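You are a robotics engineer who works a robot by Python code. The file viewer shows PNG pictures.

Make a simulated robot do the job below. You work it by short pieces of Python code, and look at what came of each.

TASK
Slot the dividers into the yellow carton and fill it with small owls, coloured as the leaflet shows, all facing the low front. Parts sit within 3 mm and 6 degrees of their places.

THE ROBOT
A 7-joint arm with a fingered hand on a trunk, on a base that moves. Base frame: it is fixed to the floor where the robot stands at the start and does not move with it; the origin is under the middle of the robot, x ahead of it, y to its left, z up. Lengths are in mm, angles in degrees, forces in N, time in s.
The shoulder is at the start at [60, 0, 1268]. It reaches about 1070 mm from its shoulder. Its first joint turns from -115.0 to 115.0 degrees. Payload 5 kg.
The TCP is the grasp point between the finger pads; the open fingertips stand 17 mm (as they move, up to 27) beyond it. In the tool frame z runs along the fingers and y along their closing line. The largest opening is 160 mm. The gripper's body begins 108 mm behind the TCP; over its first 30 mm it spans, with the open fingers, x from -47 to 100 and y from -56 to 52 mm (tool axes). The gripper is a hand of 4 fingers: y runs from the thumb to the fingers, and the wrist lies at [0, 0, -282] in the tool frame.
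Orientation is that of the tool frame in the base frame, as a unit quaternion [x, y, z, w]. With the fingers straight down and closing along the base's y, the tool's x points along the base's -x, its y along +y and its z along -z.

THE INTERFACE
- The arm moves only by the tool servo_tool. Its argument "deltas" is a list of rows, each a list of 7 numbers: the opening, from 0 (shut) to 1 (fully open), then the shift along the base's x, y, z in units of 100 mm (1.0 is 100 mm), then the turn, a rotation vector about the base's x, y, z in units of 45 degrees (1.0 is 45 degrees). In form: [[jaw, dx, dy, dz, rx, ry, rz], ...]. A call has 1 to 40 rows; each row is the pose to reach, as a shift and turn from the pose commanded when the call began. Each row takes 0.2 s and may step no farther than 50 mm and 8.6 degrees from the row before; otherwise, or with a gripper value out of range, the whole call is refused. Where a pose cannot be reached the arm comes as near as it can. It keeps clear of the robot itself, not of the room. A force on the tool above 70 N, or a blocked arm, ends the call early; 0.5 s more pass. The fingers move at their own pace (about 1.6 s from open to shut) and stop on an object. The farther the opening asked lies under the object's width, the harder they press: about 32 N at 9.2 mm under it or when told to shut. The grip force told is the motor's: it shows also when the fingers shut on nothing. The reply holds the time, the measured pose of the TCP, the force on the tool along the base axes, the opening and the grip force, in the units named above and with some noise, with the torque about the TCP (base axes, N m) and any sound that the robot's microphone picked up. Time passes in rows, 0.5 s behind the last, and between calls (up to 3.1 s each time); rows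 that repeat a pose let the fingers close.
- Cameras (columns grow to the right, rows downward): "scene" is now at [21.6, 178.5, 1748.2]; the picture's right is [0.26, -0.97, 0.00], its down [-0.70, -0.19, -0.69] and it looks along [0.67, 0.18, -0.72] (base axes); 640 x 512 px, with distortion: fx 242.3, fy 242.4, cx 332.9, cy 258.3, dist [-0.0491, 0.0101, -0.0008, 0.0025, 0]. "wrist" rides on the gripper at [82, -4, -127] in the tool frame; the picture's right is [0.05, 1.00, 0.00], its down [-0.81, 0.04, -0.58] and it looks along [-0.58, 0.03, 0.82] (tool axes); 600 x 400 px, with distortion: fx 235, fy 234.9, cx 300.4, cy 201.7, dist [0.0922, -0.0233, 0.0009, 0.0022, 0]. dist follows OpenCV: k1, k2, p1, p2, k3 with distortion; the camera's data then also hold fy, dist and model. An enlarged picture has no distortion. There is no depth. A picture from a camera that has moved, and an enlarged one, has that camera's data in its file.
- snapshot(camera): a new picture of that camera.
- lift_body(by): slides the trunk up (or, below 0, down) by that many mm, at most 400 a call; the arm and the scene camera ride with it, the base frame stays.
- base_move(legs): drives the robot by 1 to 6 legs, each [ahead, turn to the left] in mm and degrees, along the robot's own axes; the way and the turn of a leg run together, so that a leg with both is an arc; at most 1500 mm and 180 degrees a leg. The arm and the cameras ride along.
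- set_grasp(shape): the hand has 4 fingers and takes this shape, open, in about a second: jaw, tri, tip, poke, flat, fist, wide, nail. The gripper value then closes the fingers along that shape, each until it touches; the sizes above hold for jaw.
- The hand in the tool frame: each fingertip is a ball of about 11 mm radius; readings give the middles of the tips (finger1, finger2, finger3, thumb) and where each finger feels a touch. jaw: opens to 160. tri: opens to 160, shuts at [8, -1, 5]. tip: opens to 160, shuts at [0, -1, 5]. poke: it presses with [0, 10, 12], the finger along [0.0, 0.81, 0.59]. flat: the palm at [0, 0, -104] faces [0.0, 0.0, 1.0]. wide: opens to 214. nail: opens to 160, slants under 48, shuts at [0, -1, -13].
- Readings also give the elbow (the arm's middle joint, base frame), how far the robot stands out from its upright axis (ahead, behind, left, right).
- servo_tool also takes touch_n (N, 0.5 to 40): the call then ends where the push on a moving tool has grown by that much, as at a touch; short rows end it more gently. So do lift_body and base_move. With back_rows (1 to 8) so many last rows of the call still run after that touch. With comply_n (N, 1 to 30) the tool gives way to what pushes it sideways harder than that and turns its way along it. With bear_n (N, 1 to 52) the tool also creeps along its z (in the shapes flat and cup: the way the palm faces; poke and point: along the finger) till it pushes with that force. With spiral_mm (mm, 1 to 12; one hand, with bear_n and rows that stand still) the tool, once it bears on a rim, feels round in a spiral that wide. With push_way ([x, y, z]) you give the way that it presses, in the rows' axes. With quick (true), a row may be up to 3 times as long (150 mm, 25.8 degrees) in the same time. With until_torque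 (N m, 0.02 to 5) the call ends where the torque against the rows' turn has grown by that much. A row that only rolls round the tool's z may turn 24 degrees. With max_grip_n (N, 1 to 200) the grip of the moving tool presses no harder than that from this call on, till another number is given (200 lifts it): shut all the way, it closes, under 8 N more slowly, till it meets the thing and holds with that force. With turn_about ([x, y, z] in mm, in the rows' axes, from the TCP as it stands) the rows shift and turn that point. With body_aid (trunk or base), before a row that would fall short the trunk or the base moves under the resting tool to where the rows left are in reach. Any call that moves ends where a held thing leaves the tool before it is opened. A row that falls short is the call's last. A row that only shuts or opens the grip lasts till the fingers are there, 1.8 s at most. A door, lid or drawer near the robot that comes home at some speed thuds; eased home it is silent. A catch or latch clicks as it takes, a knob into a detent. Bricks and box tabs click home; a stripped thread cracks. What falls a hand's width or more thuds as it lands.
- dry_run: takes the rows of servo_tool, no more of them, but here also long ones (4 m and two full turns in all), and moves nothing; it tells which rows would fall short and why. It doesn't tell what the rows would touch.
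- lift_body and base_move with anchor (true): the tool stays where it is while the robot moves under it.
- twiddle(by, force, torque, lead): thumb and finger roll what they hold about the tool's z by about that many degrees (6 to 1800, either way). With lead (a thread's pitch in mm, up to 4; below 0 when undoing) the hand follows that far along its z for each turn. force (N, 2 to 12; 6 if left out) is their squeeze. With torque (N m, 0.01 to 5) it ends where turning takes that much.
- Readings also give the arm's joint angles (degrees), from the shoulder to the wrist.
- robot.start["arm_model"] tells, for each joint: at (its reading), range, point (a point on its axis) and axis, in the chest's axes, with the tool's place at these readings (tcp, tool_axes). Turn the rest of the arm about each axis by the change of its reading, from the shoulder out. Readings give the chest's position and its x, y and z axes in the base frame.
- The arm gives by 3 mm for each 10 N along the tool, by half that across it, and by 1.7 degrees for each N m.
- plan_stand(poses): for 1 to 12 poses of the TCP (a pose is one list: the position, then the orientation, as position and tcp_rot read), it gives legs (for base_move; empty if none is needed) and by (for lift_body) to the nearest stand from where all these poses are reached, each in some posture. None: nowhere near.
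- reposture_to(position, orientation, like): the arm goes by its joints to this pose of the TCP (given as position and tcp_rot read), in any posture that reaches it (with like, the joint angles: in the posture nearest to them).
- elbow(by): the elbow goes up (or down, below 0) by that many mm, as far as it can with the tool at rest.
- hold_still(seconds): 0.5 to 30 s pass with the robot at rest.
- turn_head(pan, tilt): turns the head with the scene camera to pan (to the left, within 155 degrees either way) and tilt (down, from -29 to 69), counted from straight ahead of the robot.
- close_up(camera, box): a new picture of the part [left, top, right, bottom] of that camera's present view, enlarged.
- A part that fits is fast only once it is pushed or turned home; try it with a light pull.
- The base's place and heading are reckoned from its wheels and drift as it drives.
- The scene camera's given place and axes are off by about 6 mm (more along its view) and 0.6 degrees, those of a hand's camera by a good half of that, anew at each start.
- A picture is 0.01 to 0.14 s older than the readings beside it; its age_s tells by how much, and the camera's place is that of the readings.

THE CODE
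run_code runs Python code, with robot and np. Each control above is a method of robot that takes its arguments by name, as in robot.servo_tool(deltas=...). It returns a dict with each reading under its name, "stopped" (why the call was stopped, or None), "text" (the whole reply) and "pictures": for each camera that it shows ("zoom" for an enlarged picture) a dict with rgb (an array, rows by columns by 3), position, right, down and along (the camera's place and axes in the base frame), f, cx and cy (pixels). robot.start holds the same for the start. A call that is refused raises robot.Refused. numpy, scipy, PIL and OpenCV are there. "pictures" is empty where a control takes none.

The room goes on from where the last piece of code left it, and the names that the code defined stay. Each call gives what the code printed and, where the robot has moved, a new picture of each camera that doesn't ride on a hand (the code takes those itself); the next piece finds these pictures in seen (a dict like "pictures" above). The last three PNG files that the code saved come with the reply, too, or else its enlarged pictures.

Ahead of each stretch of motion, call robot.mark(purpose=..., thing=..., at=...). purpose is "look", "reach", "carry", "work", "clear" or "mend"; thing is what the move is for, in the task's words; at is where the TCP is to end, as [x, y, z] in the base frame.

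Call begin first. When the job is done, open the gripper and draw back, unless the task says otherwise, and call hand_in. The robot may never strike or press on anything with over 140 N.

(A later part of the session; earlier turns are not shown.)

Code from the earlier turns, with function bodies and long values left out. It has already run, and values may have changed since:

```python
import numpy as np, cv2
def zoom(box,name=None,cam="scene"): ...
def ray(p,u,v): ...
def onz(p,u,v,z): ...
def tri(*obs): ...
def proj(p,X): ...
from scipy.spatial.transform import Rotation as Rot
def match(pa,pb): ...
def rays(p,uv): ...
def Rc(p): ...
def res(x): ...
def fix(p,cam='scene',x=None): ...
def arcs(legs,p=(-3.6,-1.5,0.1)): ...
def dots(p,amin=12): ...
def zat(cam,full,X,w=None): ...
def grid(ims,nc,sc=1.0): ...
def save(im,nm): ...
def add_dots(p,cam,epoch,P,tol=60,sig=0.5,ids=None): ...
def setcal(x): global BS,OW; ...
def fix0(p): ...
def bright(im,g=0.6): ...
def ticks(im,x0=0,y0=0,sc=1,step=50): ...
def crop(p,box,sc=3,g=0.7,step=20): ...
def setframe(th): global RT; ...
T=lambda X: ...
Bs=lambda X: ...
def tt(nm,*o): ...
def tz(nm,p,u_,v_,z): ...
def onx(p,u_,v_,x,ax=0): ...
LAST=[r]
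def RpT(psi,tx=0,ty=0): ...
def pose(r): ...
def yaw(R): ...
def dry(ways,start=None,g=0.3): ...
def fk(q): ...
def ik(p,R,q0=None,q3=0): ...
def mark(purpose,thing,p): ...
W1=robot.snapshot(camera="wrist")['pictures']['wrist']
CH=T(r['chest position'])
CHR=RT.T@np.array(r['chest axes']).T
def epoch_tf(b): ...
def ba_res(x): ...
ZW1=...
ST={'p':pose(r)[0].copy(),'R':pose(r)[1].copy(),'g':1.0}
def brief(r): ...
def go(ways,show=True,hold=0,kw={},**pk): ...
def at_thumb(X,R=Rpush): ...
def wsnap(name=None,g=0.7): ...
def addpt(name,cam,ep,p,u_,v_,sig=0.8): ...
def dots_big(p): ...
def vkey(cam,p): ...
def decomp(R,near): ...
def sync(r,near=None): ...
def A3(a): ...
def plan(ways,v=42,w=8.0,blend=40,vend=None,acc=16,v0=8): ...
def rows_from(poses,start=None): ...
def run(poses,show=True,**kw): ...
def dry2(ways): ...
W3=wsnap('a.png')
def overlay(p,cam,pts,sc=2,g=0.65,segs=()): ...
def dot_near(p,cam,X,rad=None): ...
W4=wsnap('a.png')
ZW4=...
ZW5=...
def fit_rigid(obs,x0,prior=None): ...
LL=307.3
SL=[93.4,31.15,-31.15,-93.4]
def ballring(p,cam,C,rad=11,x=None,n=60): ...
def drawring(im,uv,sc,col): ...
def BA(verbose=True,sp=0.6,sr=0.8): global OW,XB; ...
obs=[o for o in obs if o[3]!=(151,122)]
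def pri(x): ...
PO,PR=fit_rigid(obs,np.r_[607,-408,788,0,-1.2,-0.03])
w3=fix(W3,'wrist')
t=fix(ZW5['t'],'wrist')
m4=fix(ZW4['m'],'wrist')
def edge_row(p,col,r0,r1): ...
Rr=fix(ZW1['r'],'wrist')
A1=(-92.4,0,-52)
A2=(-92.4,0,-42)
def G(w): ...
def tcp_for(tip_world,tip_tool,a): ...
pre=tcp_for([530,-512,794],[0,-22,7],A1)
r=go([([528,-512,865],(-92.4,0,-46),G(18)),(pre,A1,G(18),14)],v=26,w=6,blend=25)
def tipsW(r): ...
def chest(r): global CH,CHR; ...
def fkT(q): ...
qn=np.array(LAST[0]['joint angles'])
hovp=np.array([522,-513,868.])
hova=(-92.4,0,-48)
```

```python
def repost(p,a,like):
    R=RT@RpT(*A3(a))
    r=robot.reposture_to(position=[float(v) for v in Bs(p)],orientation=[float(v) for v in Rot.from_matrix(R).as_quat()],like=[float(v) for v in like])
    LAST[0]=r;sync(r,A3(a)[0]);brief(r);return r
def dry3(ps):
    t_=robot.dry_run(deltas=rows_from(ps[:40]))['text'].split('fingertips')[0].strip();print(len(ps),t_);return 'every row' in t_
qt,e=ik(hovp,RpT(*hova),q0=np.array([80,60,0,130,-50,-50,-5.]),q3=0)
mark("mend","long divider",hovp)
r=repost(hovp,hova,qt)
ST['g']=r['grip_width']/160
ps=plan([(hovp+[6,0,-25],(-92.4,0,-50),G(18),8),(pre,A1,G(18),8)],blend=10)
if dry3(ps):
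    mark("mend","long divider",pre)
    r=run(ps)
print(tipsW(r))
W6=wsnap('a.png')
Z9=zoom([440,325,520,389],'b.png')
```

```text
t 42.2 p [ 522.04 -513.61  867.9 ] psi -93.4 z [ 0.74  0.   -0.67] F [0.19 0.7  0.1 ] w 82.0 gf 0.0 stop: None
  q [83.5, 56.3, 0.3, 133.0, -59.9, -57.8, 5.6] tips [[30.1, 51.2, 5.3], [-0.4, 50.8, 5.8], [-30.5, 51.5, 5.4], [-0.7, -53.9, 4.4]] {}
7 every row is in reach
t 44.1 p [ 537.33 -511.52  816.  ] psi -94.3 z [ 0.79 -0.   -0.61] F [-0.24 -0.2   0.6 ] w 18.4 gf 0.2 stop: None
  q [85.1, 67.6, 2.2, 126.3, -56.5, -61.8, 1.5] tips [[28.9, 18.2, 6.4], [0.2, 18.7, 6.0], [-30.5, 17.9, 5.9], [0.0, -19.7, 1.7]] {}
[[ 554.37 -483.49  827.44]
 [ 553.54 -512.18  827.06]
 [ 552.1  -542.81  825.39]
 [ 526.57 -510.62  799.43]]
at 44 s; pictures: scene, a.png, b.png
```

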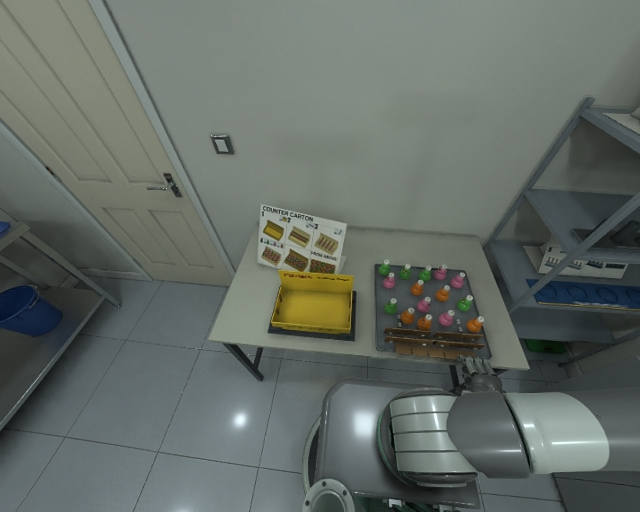

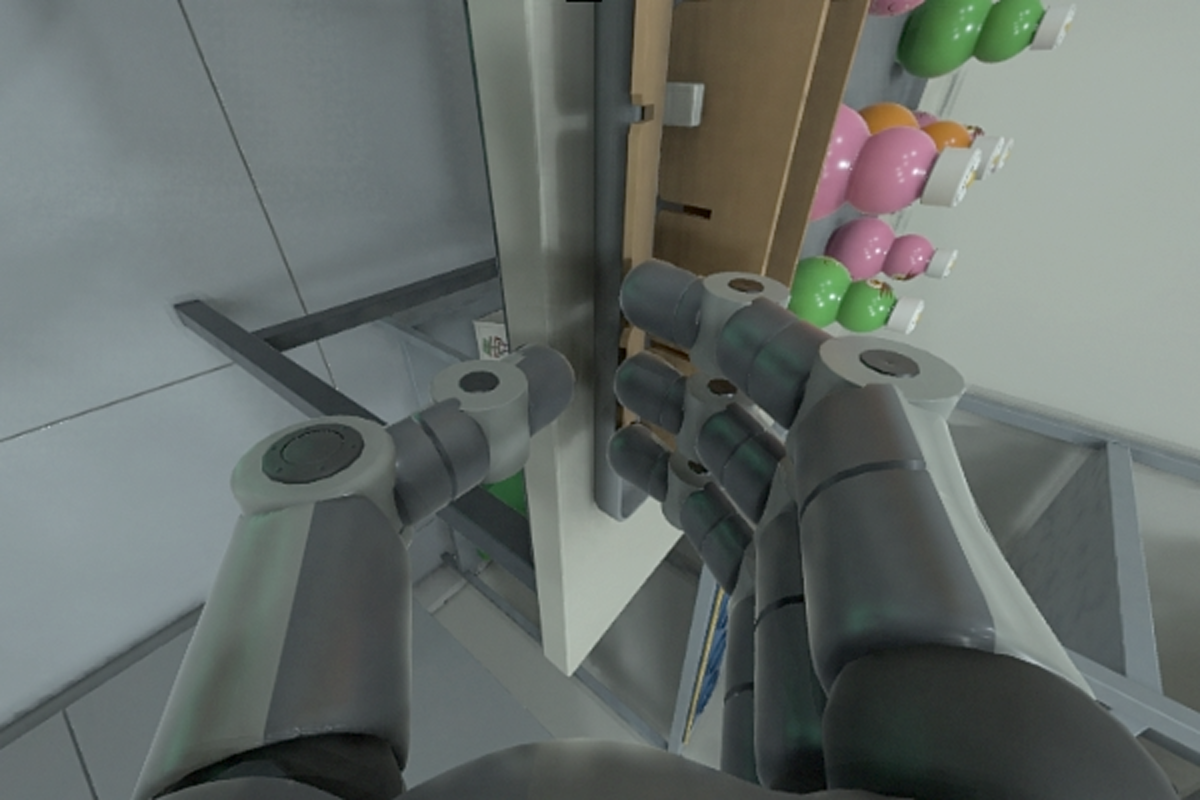

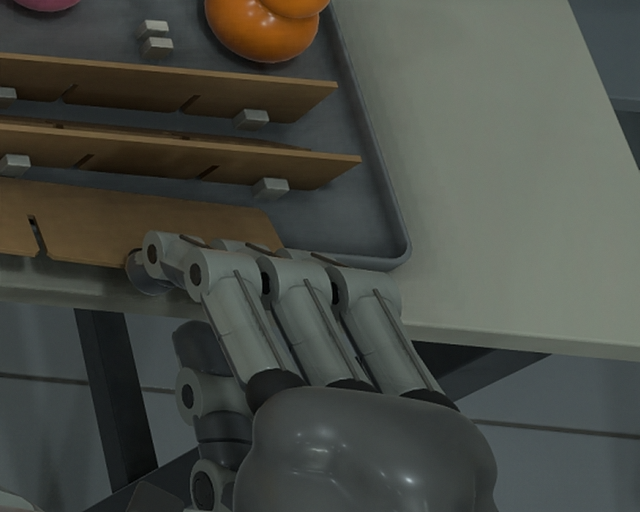

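```python
ZW6={'m':zoom([250,20,370,100],None,'wrist')}
save(crop(ZW6['m'],(0,0,600,400),2,0.6,50),'a.png')
def in_tool(pic,r,u_,v_,xt):
    p,R=pose(r);o,d=ray(fix(pic,'wrist'),u_,v_);o=R.T@(T(o)-p);d=R.T@T(d);return o+d*(xt-o[0])/d[0]
r=LAST[0]
for nm,uv,xt in [('thumb dist',(478,381),14),('thumb mid',(312,452),17),('f1 dist',(746,285),42),('f1 mid',(889,363),43.5),('thumb mid outer',(232,480),15),('f1 mid outer',(965,385),42),('f2 dist',(721,386),12)]:
    print(nm,in_tool(W6,r,uv[0]/2-.25,uv[1]/2-.25,xt))
```

```text
thumb dist [ 14.   -31.24 -13.93]
thumb mid [ 17.   -56.73 -48.46]
f1 dist [42.   38.32 -5.19]
f1 mid [ 43.5   53.96 -46.08]
thumb mid outer [ 15.   -68.54 -55.01]
f1 mid outer [ 42.    65.51 -50.14]
f2 dist [12.   37.9  -6.79]
at 44 s; pictures: a.png
```

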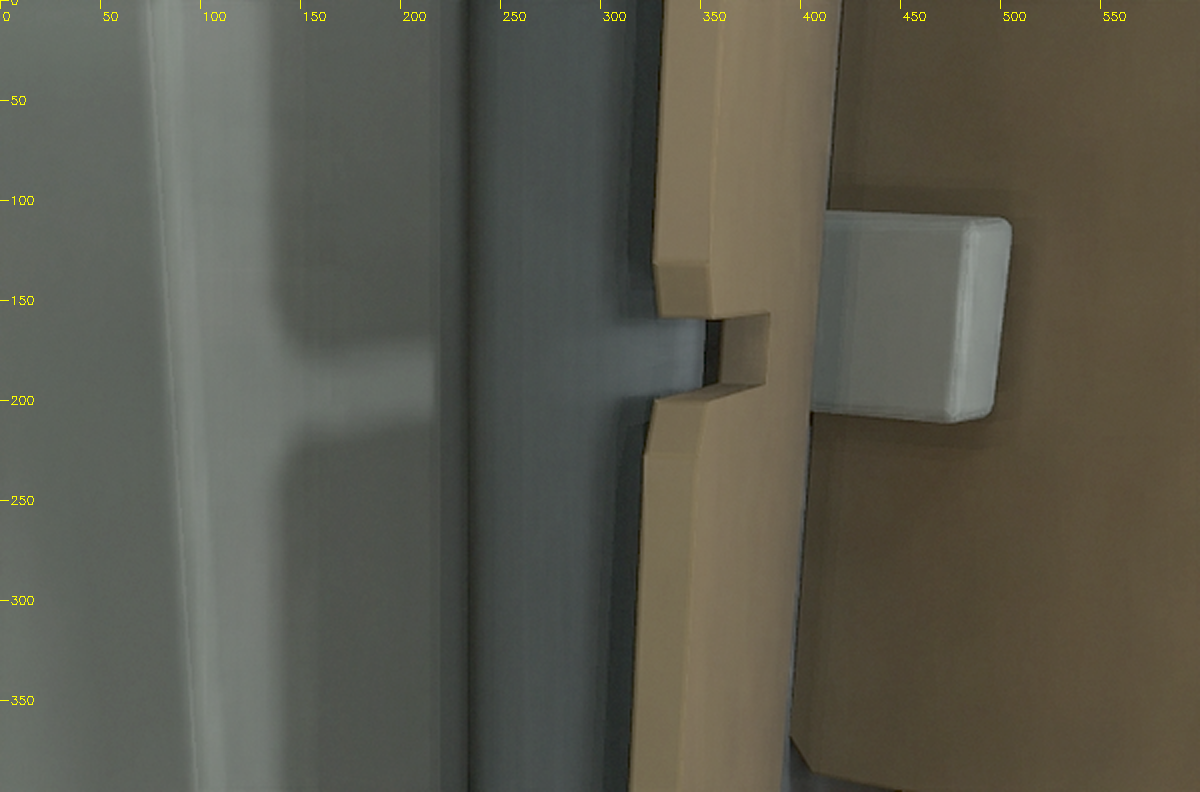

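```python
m6=fix(ZW6['m'],'wrist');m5=fix(ZW5['m'],'wrist');w6=fix(W6,'wrist')
tt('slot3 chamfer R upper',(m6,348,226),(m5,158,203));tt('slot3 chamfer L upper',(m6,354,132),(m5,151,134));tt('slot3 bottom R',(m6,382,192),(m5,287,186.5))
tt('clip top front R',(m6,474,210),(m5,429,208))
print('table edge top',onx(m6,88,200,555.5),onx(m6,97,200,557),'tray outer bottom',onx(m6,234,100,580))
obs2=[o for o in obs]+[(ZW6['m'],'wrist',(1.5,SL[2]-4.4,48),(348,226)),(ZW6['m'],'wrist',(1.5,SL[2]+4.4,48),(354,132)),(ZW6['m'],'wrist',(1.5,SL[2]-1.9,23.7),(382,192)),(ZW6['m'],'wrist',(-1.5,SL[2]-4.4,48),(322,227))]
PO,PR=fit_rigid(obs2,np.r_[607,-408,788,0,-1.2,-0.03]);print(PO,PR)
for X in [(0,LL/2,0),(0,-LL/2,0),(0,LL/2,48),(0,-LL/2,48),(-1.5,-101,48),(0,-101,0)]: print(X,PO+PR@X)
```

```text
slot3 chamfer R upper [ 563.25 -442.8   811.72] [1.6, 1.6]
slot3 chamfer L upper [ 563.4  -434.13  811.78] [1.4, 1.4]
slot3 bottom R [ 585.88 -441.52  801.1 ] [1.5, 1.5]
clip top front R [ 610.82 -445.08  800.27] [1.4, 1.4]
table edge top [ 555.5  -440.33  780.6 ] [ 557.   -440.42  780.56] tray outer bottom [ 580.   -431.01  782.39]
fit res [ -0.5  -1.7  -0.1  -6.2   0.2 -12.4   0.1 -13.    1.7 -16.7  -0.9   3.5   3.6  -1.3  -5.7  -3.9  -4.5   0.5  -3.2   0.1  -3.3  -0.4  -0.1   0.3   0.6   9.7
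  -1.7   7.2   1.5  11.6  -0.7   8.3]
[ 608.38 -409.84  788.65] [[ 0.41  0.05 -0.91]
 [ 0.03  1.    0.06]
 [ 0.91 -0.05  0.41]]
(0, 153.65, 0) [ 615.72 -256.55  781.05]
(0, -153.65, 0) [ 601.05 -563.12  796.25]
(0, 153.65, 48) [ 572.1  -253.48  800.86]
(0, -153.65, 48) [ 557.44 -560.05  816.06]
(-1.5, -101, 48) [ 559.33 -507.57  812.09]
(0, -101, 0) [ 603.56 -510.6   793.64]
at 44 s; pictures: none, as the robot has not moved
```

```python
def ang(psi,tilt):
    "heading psi, leaning about the tool's own x; tilt>0: the hand comes from the thumb's side"
    xh=RpT(psi)[:,0];return np.array([psi,-tilt*xh[0],-tilt*xh[1]])
print(RpT(*ang(-92.6,46)))
sync(LAST[0]);TT=[0,-20,2]
a1=ang(-92.6,52);a2=ang(-92.6,47)
w=[(tcp_for([550,-511,796.5],TT,a1),a1,G(18)),(tcp_for([562.5,-511,797],TT,a1),a1,G(18)),(tcp_for([566,-511,803],TT,a2),a2,G(18))]
ps=plan(w,v=4.5,w=1.5,blend=4,vend=2,v0=3)
if dry3(ps):
    mark("mend","long divider",w[-1][0])
    r=run(ps,touch_n=4)
print(tipsW(r))
W7=wsnap('a.png')
Z10=zoom([385,310,505,406],'b.png')
```

```text
[[ 0.05  0.69  0.72]
 [ 1.   -0.03 -0.03]
 [ 0.    0.72 -0.69]]
12 every row is in reach
t 47.0 p [ 578.62 -512.42  818.2 ] psi -92.4 z [ 0.73 -0.04 -0.68] F [ 0.8 -0.6  0.1] w 17.4 gf 0.1 stop: None
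  q [78.5, 64.3, 5.2, 128.1, -45.9, -55.4, -3.6] tips [[30.2, 19.8, 6.0], [0.2, 18.7, 6.0], [-28.9, 20.2, 6.2], [0.4, -22.2, 3.3]] {}
[[ 597.87 -483.03  828.48]
 [ 595.76 -512.97  827.78]
 [ 595.6  -542.09  828.84]
 [ 565.92 -511.51  799.72]]
at 47 s; pictures: scene, a.png, b.png
```

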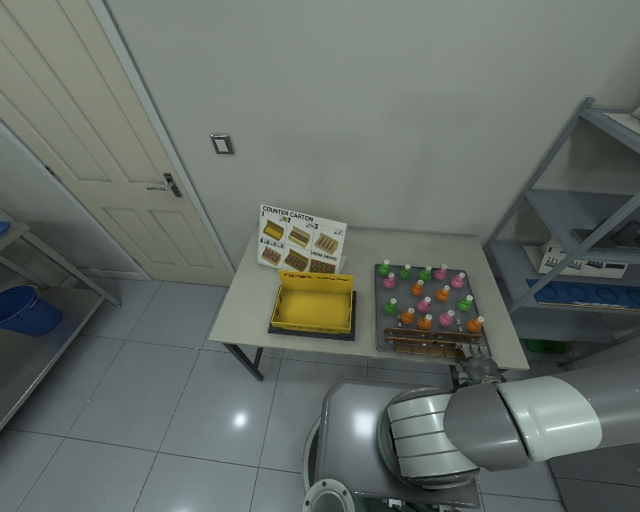

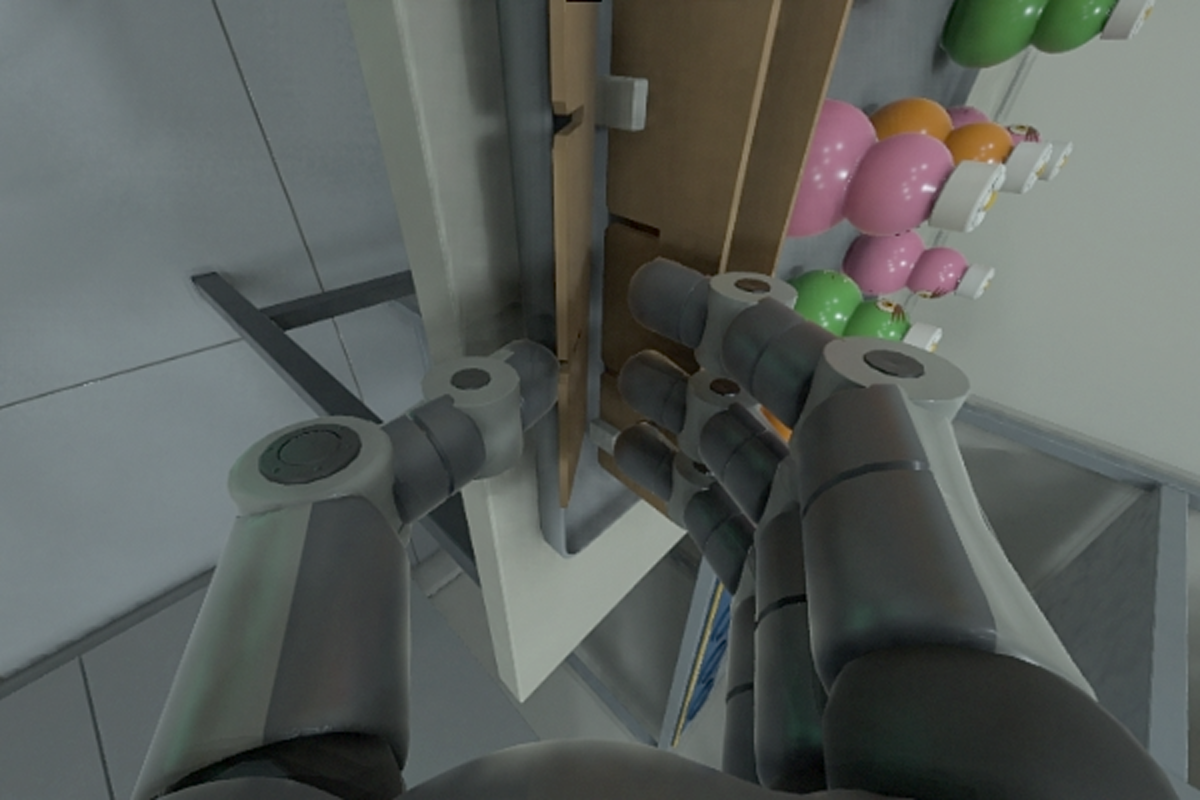

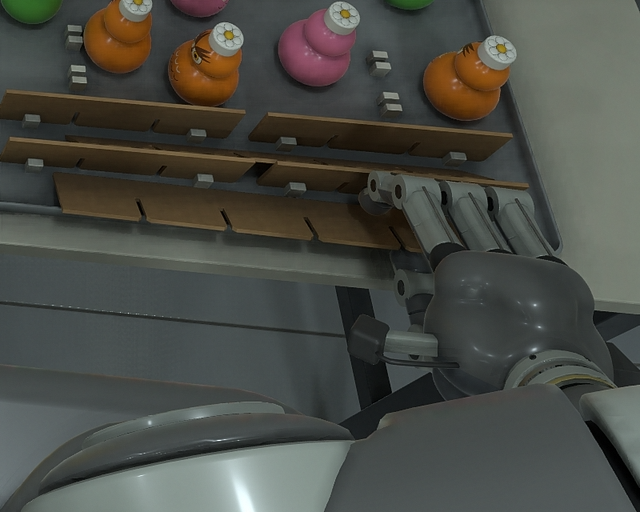

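```python
ZW7={'a':zoom([235,25,335,92],None,'wrist'),'b':zoom([225,160,375,260],None,'wrist')}
save(np.vstack([crop(ZW7['a'],(0,0,600,400),1.6,0.6,50),crop(ZW7['b'],(0,0,600,400),1.6,0.6,50)]),'a.png')
Z10a=zoom([388,332,438,372]);Z10b=zoom([425,336,475,376])
save(np.vstack([crop(Z10a,(0,50,640,450),1.5,0.6,50),crop(Z10b,(0,50,640,450),1.5,0.6,50)]),'b.png')
```

```text
at 47 s; pictures: a.png, b.png
```

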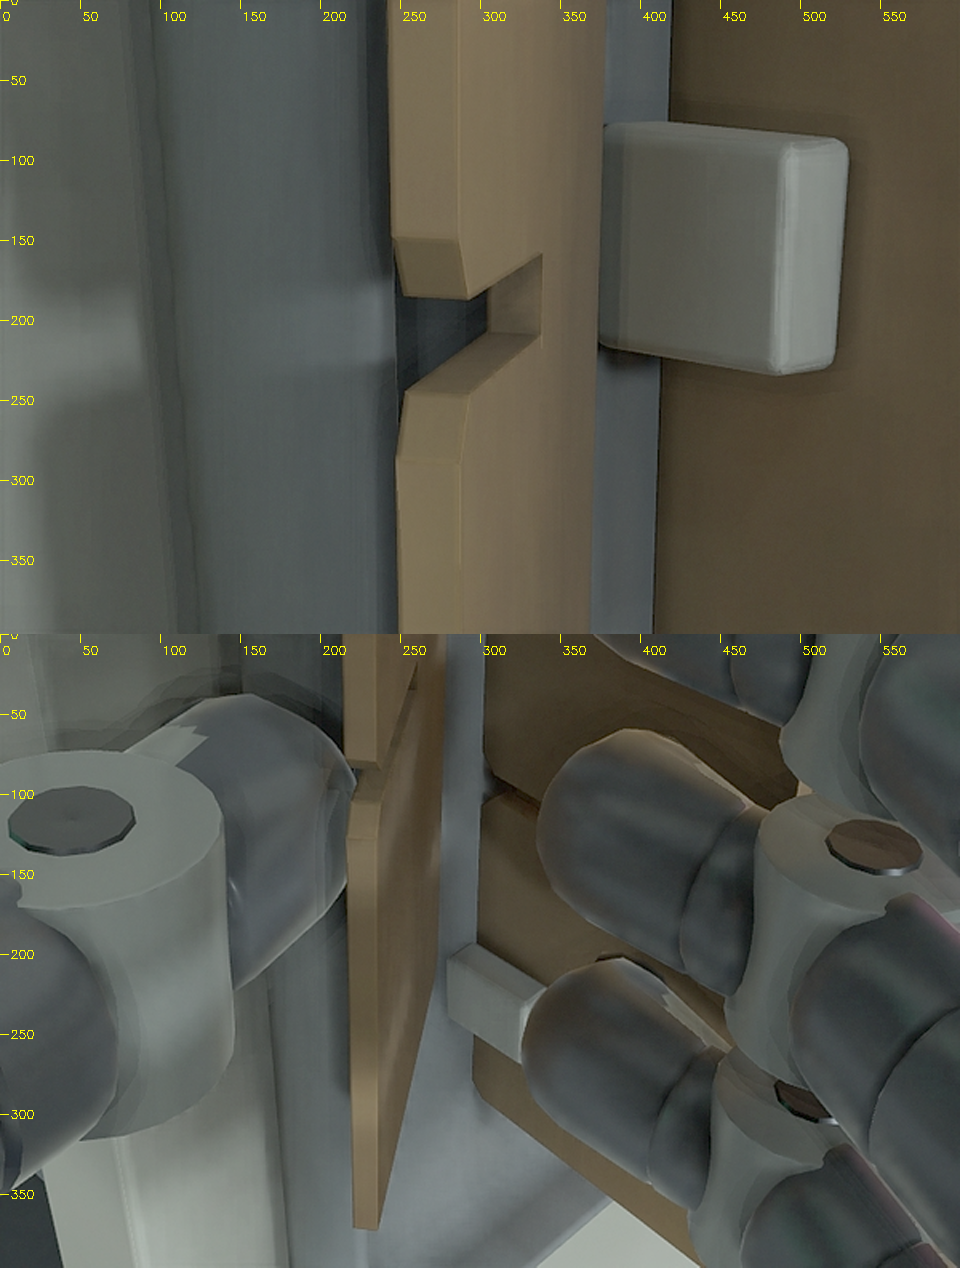

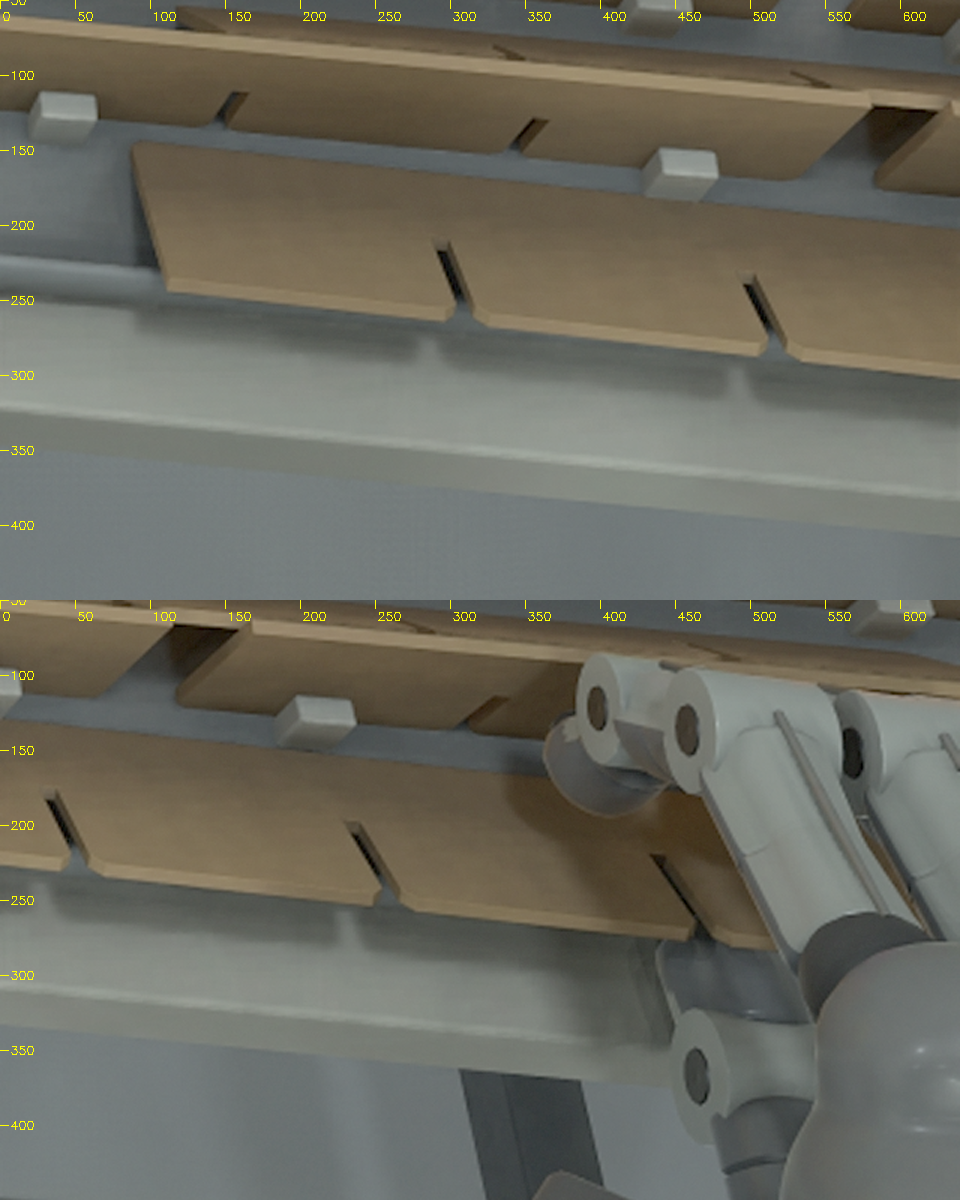

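```python
obs3=[(ZW7['a'],'wrist',(1.5,SL[2]-4.4,48),(288,287)),(ZW7['a'],'wrist',(1.5,SL[2]+4.4,48),(287,149)),(ZW7['a'],'wrist',(-1.5,SL[2]-4.4,48),(248,286)),(ZW7['a'],'wrist',(1.5,SL[2]-1.9,23.7),(337,209)),(ZW7['a'],'wrist',(1.5,SL[2]+1.9,23.7),(338.5,159)),
(ZW7['b'],'wrist',(1.5,-LL/2,48),(236,372)),(ZW7['b'],'wrist',(-1.5,-LL/2,48),(221,371)),(ZW7['b'],'wrist',(1.5,SL[3]-4.4,48),(235,128)),(ZW7['b'],'wrist',(1.5,SL[3]+1.9,23.7),(261,18))]
PO,PR=fit_rigid(obs3,np.r_[607,-408,788,0,-0.95,-0.03]);print(PO,PR)
p,R=pose(LAST[0])
for X in [(0,LL/2,0),(0,-LL/2,0),(0,-LL/2,48),(0,-101,48),(0,-101,0)]: print(X,PO+PR@X,R.T@(PO+PR@X-p))
print('tips in plate frame',(tipsW(LAST[0])-PO)@PR)
```

```text
fit res [-0.2  1.4  0.3 -1.  -0.4 -0.2  0.5  1.  -0.2 -0.7  0.4  0.7 -0.3 -0.2  0.5 -0.7 -0.5 -0.5]
[ 609.56 -409.1   784.96] [[ 0.6   0.01 -0.8 ]
 [-0.01  1.    0.01]
 [ 0.8  -0.    0.6 ]]
(0, 153.65, 0) [ 611.86 -255.47  784.81] [258.31  -9.08  37.94]
(0, -153.65, 0) [ 607.26 -562.74  785.1 ] [-48.85  -3.25  45.28]
(0, -153.65, 48) [ 568.73 -562.13  813.72] [-50.09  -8.61  -2.4 ]
(0, -101, 48) [ 569.51 -509.49  813.67] [ 2.53 -9.6  -3.66]
(0, -101, 0) [ 608.05 -510.09  785.05] [ 3.77 -4.25 44.02]
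tips in plate frame [[  28.58  -74.13   34.4 ]
 [  27.   -104.1    35.3 ]
 [  28.   -133.22   35.69]
 [ -13.33 -103.06   42.54]]
at 47 s; pictures: none, as the robot has not moved
```

```python
sync(LAST[0])
a3=ang(-91,42);yv=RpT(*a3)[:,1]
pa=tcp_for([572.5,-513,808],[0,-18,3.5],a3)
w=[(tcp_for([568.5,-512,804],[0,-20,3.3],ang(-91.5,45)),ang(-91.5,45),G(14)),(pa,a3,G(10))]
ps=plan(w,v=3,w=1.5,blend=3,vend=2,v0=3)
ps+=[(pa-2*yv,RpT(*a3),G(5),a3),(pa-3.5*yv,RpT(*a3),0,a3),(pa-3.5*yv,RpT(*a3),0,a3)]
mark("mend","long divider",pa-3.5*yv)
r=run(ps,max_grip_n=25)
print(tipsW(r));print(r['text'])
W8=wsnap('a.png')
```

```text
t 48.8 p [ 580.95 -513.01  820.1 ] psi -91.4 z [ 0.67 -0.01 -0.74] F [-2.03 -0.64 -0.5 ] w 11.1 gf 6.3 stop: None
  q [74.6, 60.7, 4.6, 128.4, -47.1, -48.9, -1.8] tips [[30.5, 14.6, 5.9], [-0.1, 14.7, 4.9], [-29.8, 15.1, 6.5], [0.0, -15.0, 3.6]] {'touch': [None, None, None, [4.7, -14.3, 16.3]]}
[[ 596.43 -482.86  825.53]
 [ 595.16 -513.44  826.27]
 [ 595.86 -543.17  825.27]
 [ 572.19 -512.79  807.4 ]]
clock: 48.8
position: [762.6, -138.3, 820.1]
tcp_rot: [0.468, 0.808, 0.31, 0.178]
wrist_force: [-1.4, -1.6, -0.5]
torque: [-0.03, 0.05, 0.02]
grip_width: 11.1
finger_force: 6.3
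shape: jaw
fingertips: [[30.5, 14.6, 5.9], [-0.1, 14.7, 4.9], [-29.8, 15.1, 6.5], [0.0, -15.0, 3.6]]
touch: [-, -, -, [4.7, -14.3, 16.3]]
joint angles: [74.6, 60.7, 4.6, 128.4, -47.1, -48.9, -1.8]
elbow: [599.7, -268.3, 1425.9]
joints allow a turn about the tool's z of: [240.0, -280.0]
trunk travel left (down, up): [-877.0, 113.0]
robot x, y, heading: [284.0, -57.7, 31.2]
stands out: [400.0, 302.0, 345.0, 419.0]
chest position: [285.5, -56.6, 1269.4]
chest axes: [[0.8555, 0.5178, 0.0001], [-0.5178, 0.8555, 0.0001], [0.0, -0.0001, 1.0]]
head pan, tilt: [5.0, 49.9]
at 49 s; pictures: scene, a.png
```

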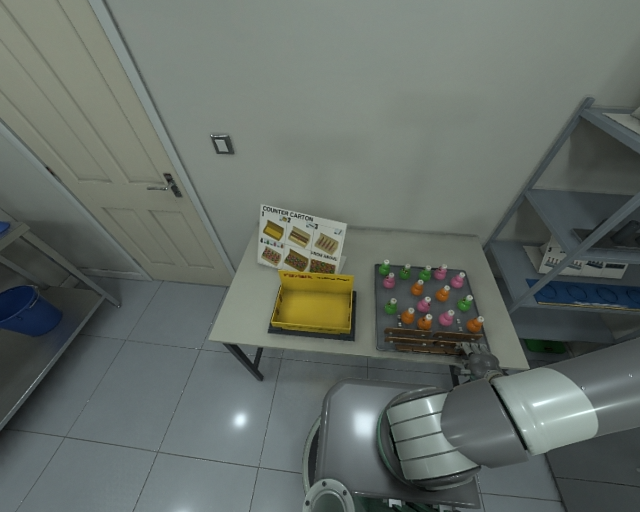

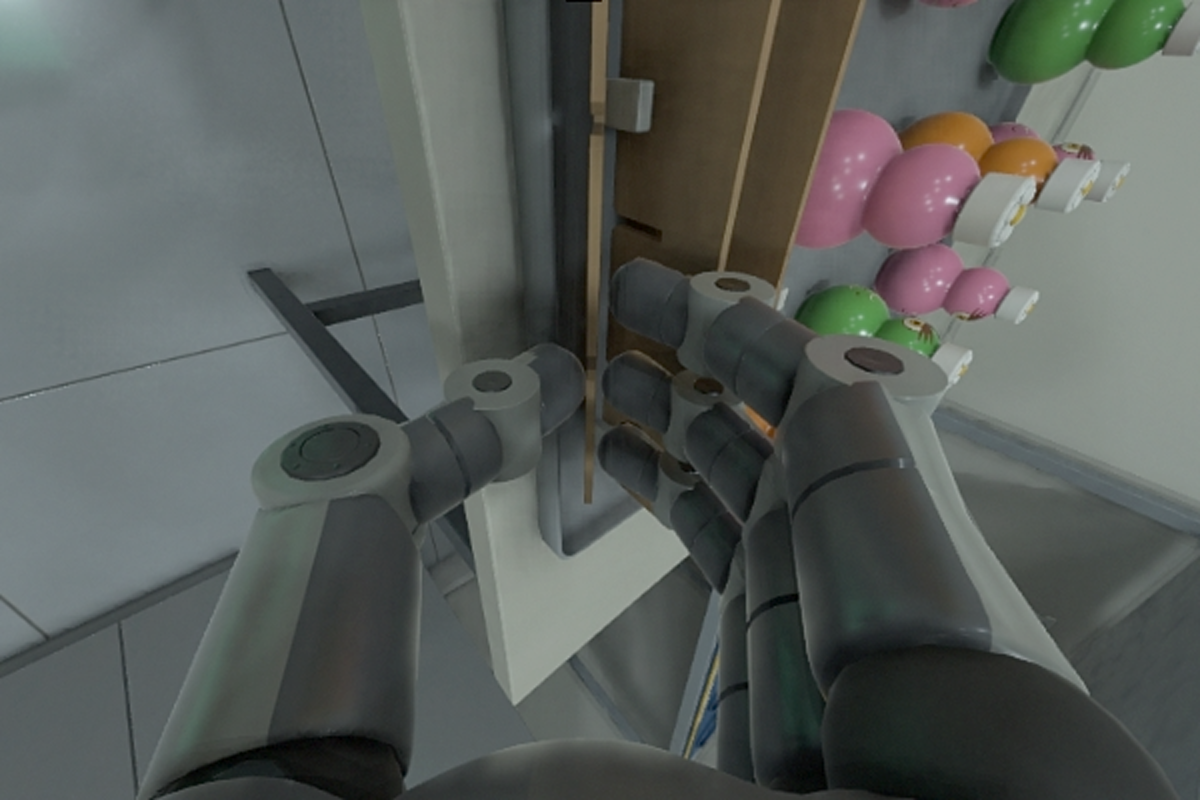

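```python
pb=ST['p']+np.array([0.3,0,2.0])
mark("mend","long divider",pb)
r=run([(pb,RpT(*a3),0,a3)]*5,max_grip_n=30)
print(r['text'])
W8=wsnap('a.png')
```

```text
t 50.5 p [ 580.78 -512.91  822.7 ] psi -91.4 z [ 0.67 -0.01 -0.74] F [-1.32 -0.25 -0.5 ] w 9.6 gf 4.8 stop: None
  q [74.6, 60.3, 4.6, 128.6, -47.2, -48.7, -1.6] tips [[29.7, 13.8, 6.8], [0.2, 14.0, 5.5], [-29.7, 14.3, 6.3], [0.0, -15.0, 3.6]] {'mean force': [-1.54, -1.52, -0.41], 'touch': [None, None, None, [8.4, -16.4, 17.5]]}
clock: 50.5
position: [762.4, -138.3, 822.7]
tcp_rot: [0.468, 0.808, 0.31, 0.179]
wrist_force: [-1.0, -0.9, -0.5]
mean force: [-1.54, -1.52, -0.41]
torque: [-0.02, 0.01, 0.01]
grip_width: 9.6
finger_force: 4.8
shape: jaw
fingertips: [[29.7, 13.8, 6.8], [0.2, 14.0, 5.5], [-29.7, 14.3, 6.3], [0.0, -15.0, 3.6]]
touch: [-, -, -, [8.4, -16.4, 17.5]]
joint angles: [74.6, 60.3, 4.6, 128.6, -47.2, -48.7, -1.6]
elbow: [597.6, -271.8, 1425.5]
joints allow a turn about the tool's z of: [240.0, -280.0]
trunk travel left (down, up): [-877.0, 113.0]
robot x, y, heading: [284.0, -57.7, 31.2]
stands out: [399.0, 302.0, 345.0, 418.0]
chest position: [285.5, -56.7, 1269.4]
chest axes: [[0.8555, 0.5177, 0.0001], [-0.5177, 0.8555, 0.0002], [0.0, -0.0002, 1.0]]
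head pan, tilt: [5.0, 49.9]
at 51 s; pictures: scene, a.png
```

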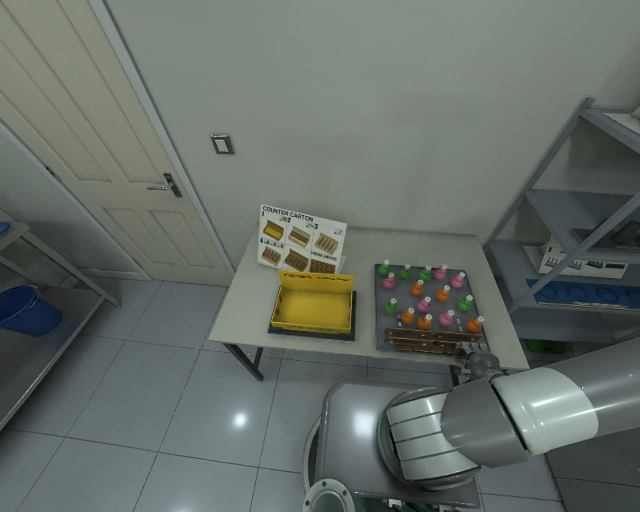

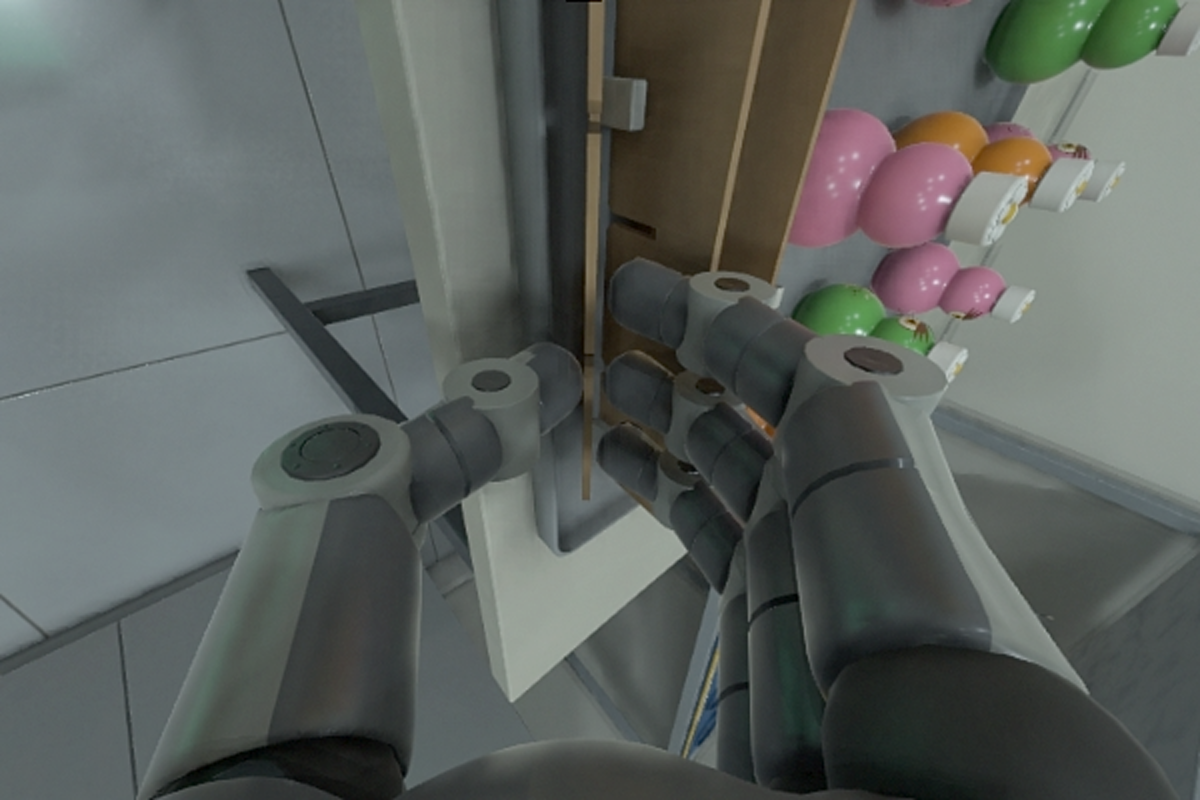

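```python
pb=ST['p'].copy()
ps=[(pb+[-0.5,0,2],RpT(*a3),G(5),a3),(pb+[0,0,3.3],RpT(*a3),G(5),a3),(pb+[1.5,0,3.5],RpT(*a3),G(5),a3),(pb+[3,0,3.3],RpT(*a3),G(5),a3)]+[(pb+[3,0,3.3],RpT(*a3),0,a3)]*4
mark("mend","long divider",ps[-1][0])
r=run(ps,max_grip_n=30)
print(r['text'])
W8=wsnap('a.png')
```

```text
t 53.0 p [ 585.63 -513.39  825.9 ] psi -91.2 z [ 0.67 -0.01 -0.74] F [-0.46  0.4  -0.5 ] w 1.1 gf 30.2 stop: None
  q [74.2, 59.9, 5.0, 128.7, -46.9, -48.4, -1.4] tips [[30.3, 8.0, 5.5], [0.3, 9.2, 6.2], [-30.3, 9.8, 5.8], [0.1, -11.3, 2.8]] {'mean force': [-0.17, -0.17, 0.59], 'touch': [[30.0, 1.8, 4.4], [-0.2, 0.9, 5.5], [-30.7, 1.8, 5.4], [0.6, -1.5, 5.1]]}
clock: 53.0
position: [766.8, -136.2, 825.9]
tcp_rot: [0.467, 0.808, 0.31, 0.179]
wrist_force: [-0.6, 0.1, -0.5]
mean force: [-0.17, -0.17, 0.59]
torque: [-0.02, 0.0, -0.02]
grip_width: 1.1
finger_force: 30.2
shape: jaw
fingertips: [[30.3, 8.0, 5.5], [0.3, 9.2, 6.2], [-30.3, 9.8, 5.8], [0.1, -11.3, 2.8]]
touch: [[30.0, 1.8, 4.4], [-0.2, 0.9, 5.5], [-30.7, 1.8, 5.4], [0.6, -1.5, 5.1]]
joint angles: [74.2, 59.9, 5.0, 128.7, -46.9, -48.4, -1.4]
elbow: [596.3, -266.8, 1430.7]
joints allow a turn about the tool's z of: [250.0, -280.0]
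trunk travel left (down, up): [-877.0, 113.0]
robot x, y, heading: [284.0, -57.7, 31.2]
stands out: [400.0, 302.0, 345.0, 417.0]
chest position: [285.6, -56.6, 1269.4]
chest axes: [[0.8555, 0.5178, 0.0], [-0.5178, 0.8555, 0.0001], [0.0001, -0.0001, 1.0]]
head pan, tilt: [5.0, 49.9]
at 53 s; pictures: scene, a.png
```

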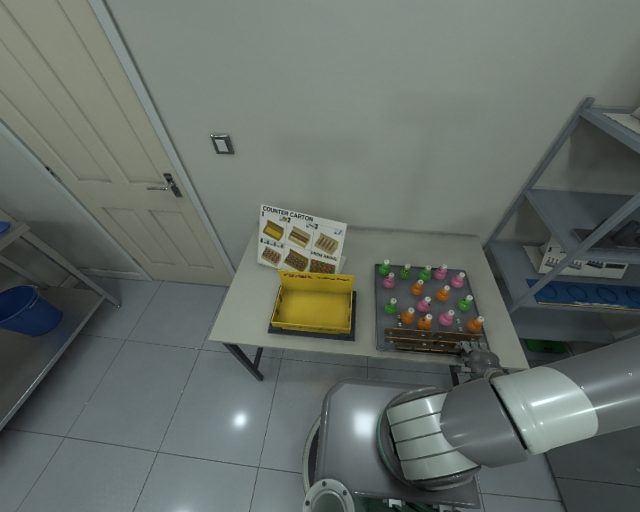

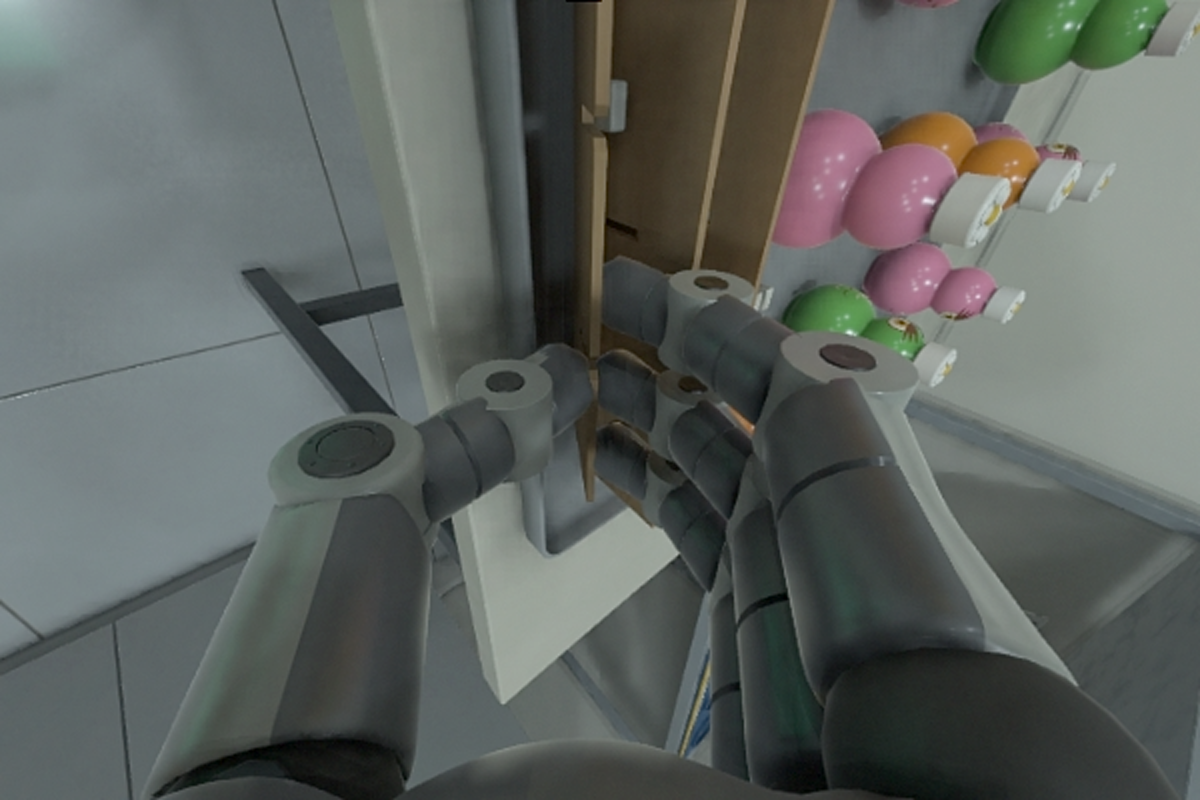

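```python
sync(LAST[0]);ST['g']=0
aH=ang(-90,8)
w=[(ST['p']+[-10,0,22],a3,0,10),([575,-505,900],ang(-90,25),0),([590,-200,925],aH,0),([700,-30,920],aH,0),([752,-22,900],aH,0)]
ps=plan(w,v=36,w=5,blend=60,acc=10)
if dry3(ps):
    mark("carry","long divider",w[-1][0])
    r=run(ps)
W9=wsnap('a.png')
Z11=zoom([258,255,378,351],'b.png')
```

```text
23 would fall short: row 10, 11, 12, 13, 14, 15, 16, 17, 18 (row 10: joint 4 at its end (1 is at the shoulder); short by 13.0 mm and 1.0 degrees; another posture of the arm reaches the last pose; with body_aid the robot looks for a place from which the rows are in reach)
at 53 s; pictures: scene, a.png, b.png
```

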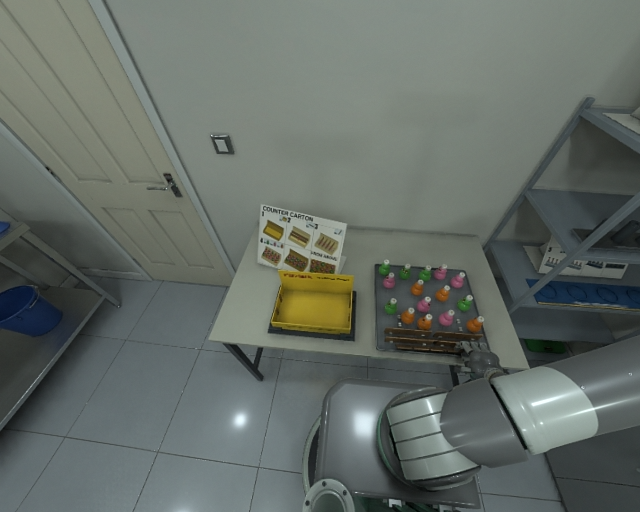

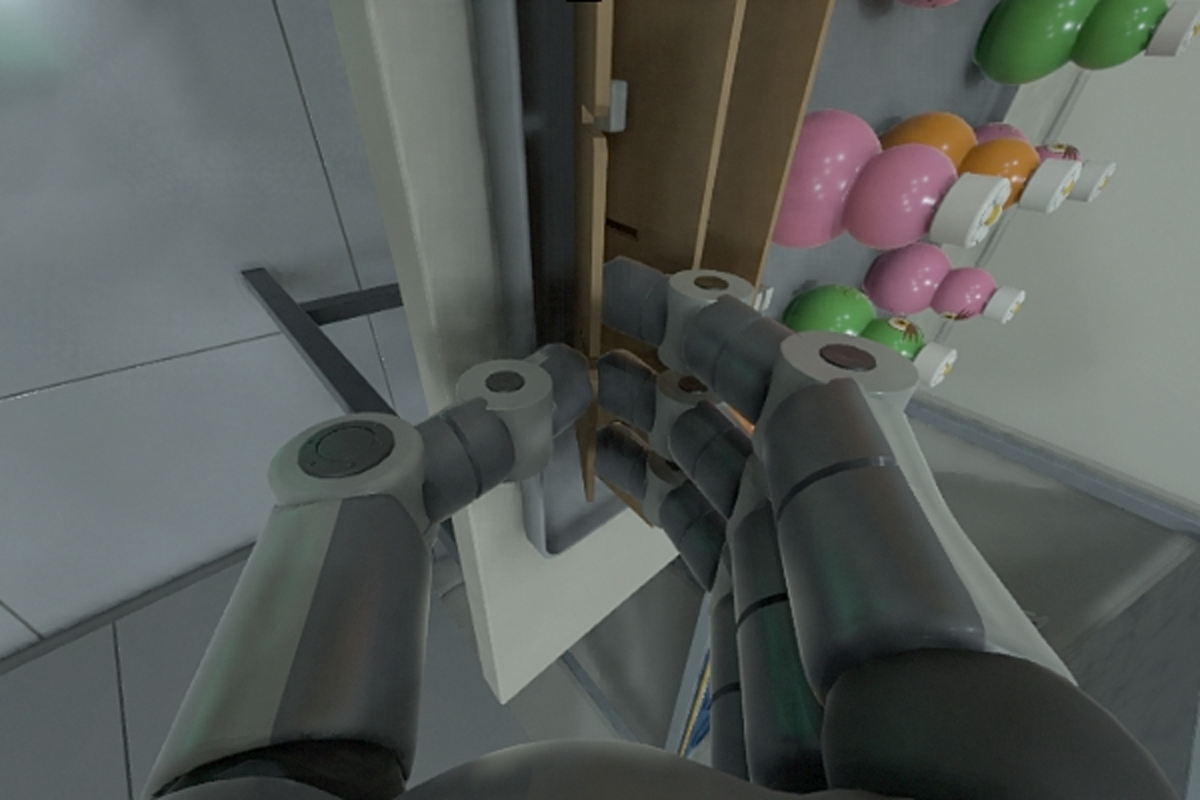

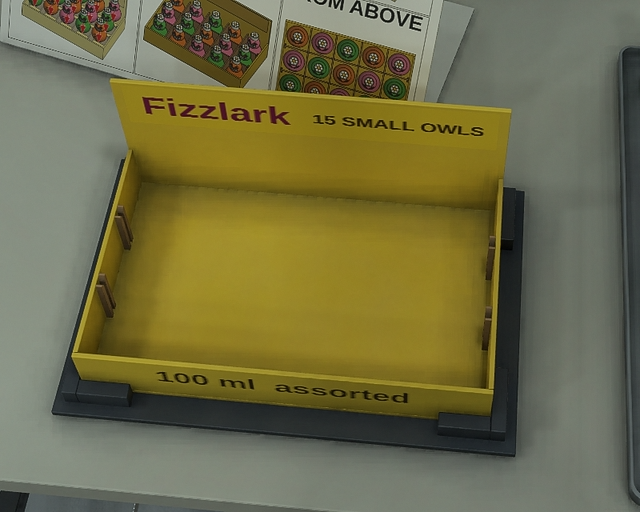

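```python
ZG={'L':zoom([266,285,306,317+0]),'R':zoom([325,290,365,322]),'all':zoom([260,262,366,347]),'LF':zoom([264,300,304,332]),'RF':zoom([325,305,365,337])}
w=[(ST['p']+[-10,0,22],a3,0,10),([595,-505,905],ang(-90,25),0),([670,-400,950],aH,0),([715,-150,950],aH,0),([752,-22,940],aH,0),([752,-22,897],aH,0,14)]
ps=plan(w,v=36,w=5,blend=60,acc=10)
if dry3(ps):
    mark("carry","long divider",w[-1][0])
    r=run(ps)
W9=wsnap('a.png')
Z11=zoom([258,255,378,351],'b.png')
save(np.hstack([crop(ZG['L'],(0,0,400,512),1.5,0.8,50),crop(ZG['R'],(240,0,640,512),1.5,0.8,50)]),'c.png')
```

```text
25 every row is in reach
t 58.6 p [751.36 -19.7  896.5 ] psi -90.0 z [ 0.14  0.01 -0.99] F [ 0.32 -0.43 -0.4 ] w 1.1 gf 29.9 stop: None
  q [7.7, 49.1, 34.3, 116.3, -77.3, 33.5, 70.0] tips [[30.3, 8.0, 5.5], [0.3, 9.2, 6.2], [-30.3, 9.8, 5.8], [0.1, -11.3, 2.8]] {'touch': [[29.9, 0.9, 5.0], [0.1, 1.0, 4.8], [-30.7, 2.0, 5.9], [-0.3, -0.1, 3.9]]}
at 59 s; pictures: scene, a.png, b.png, c.png
```

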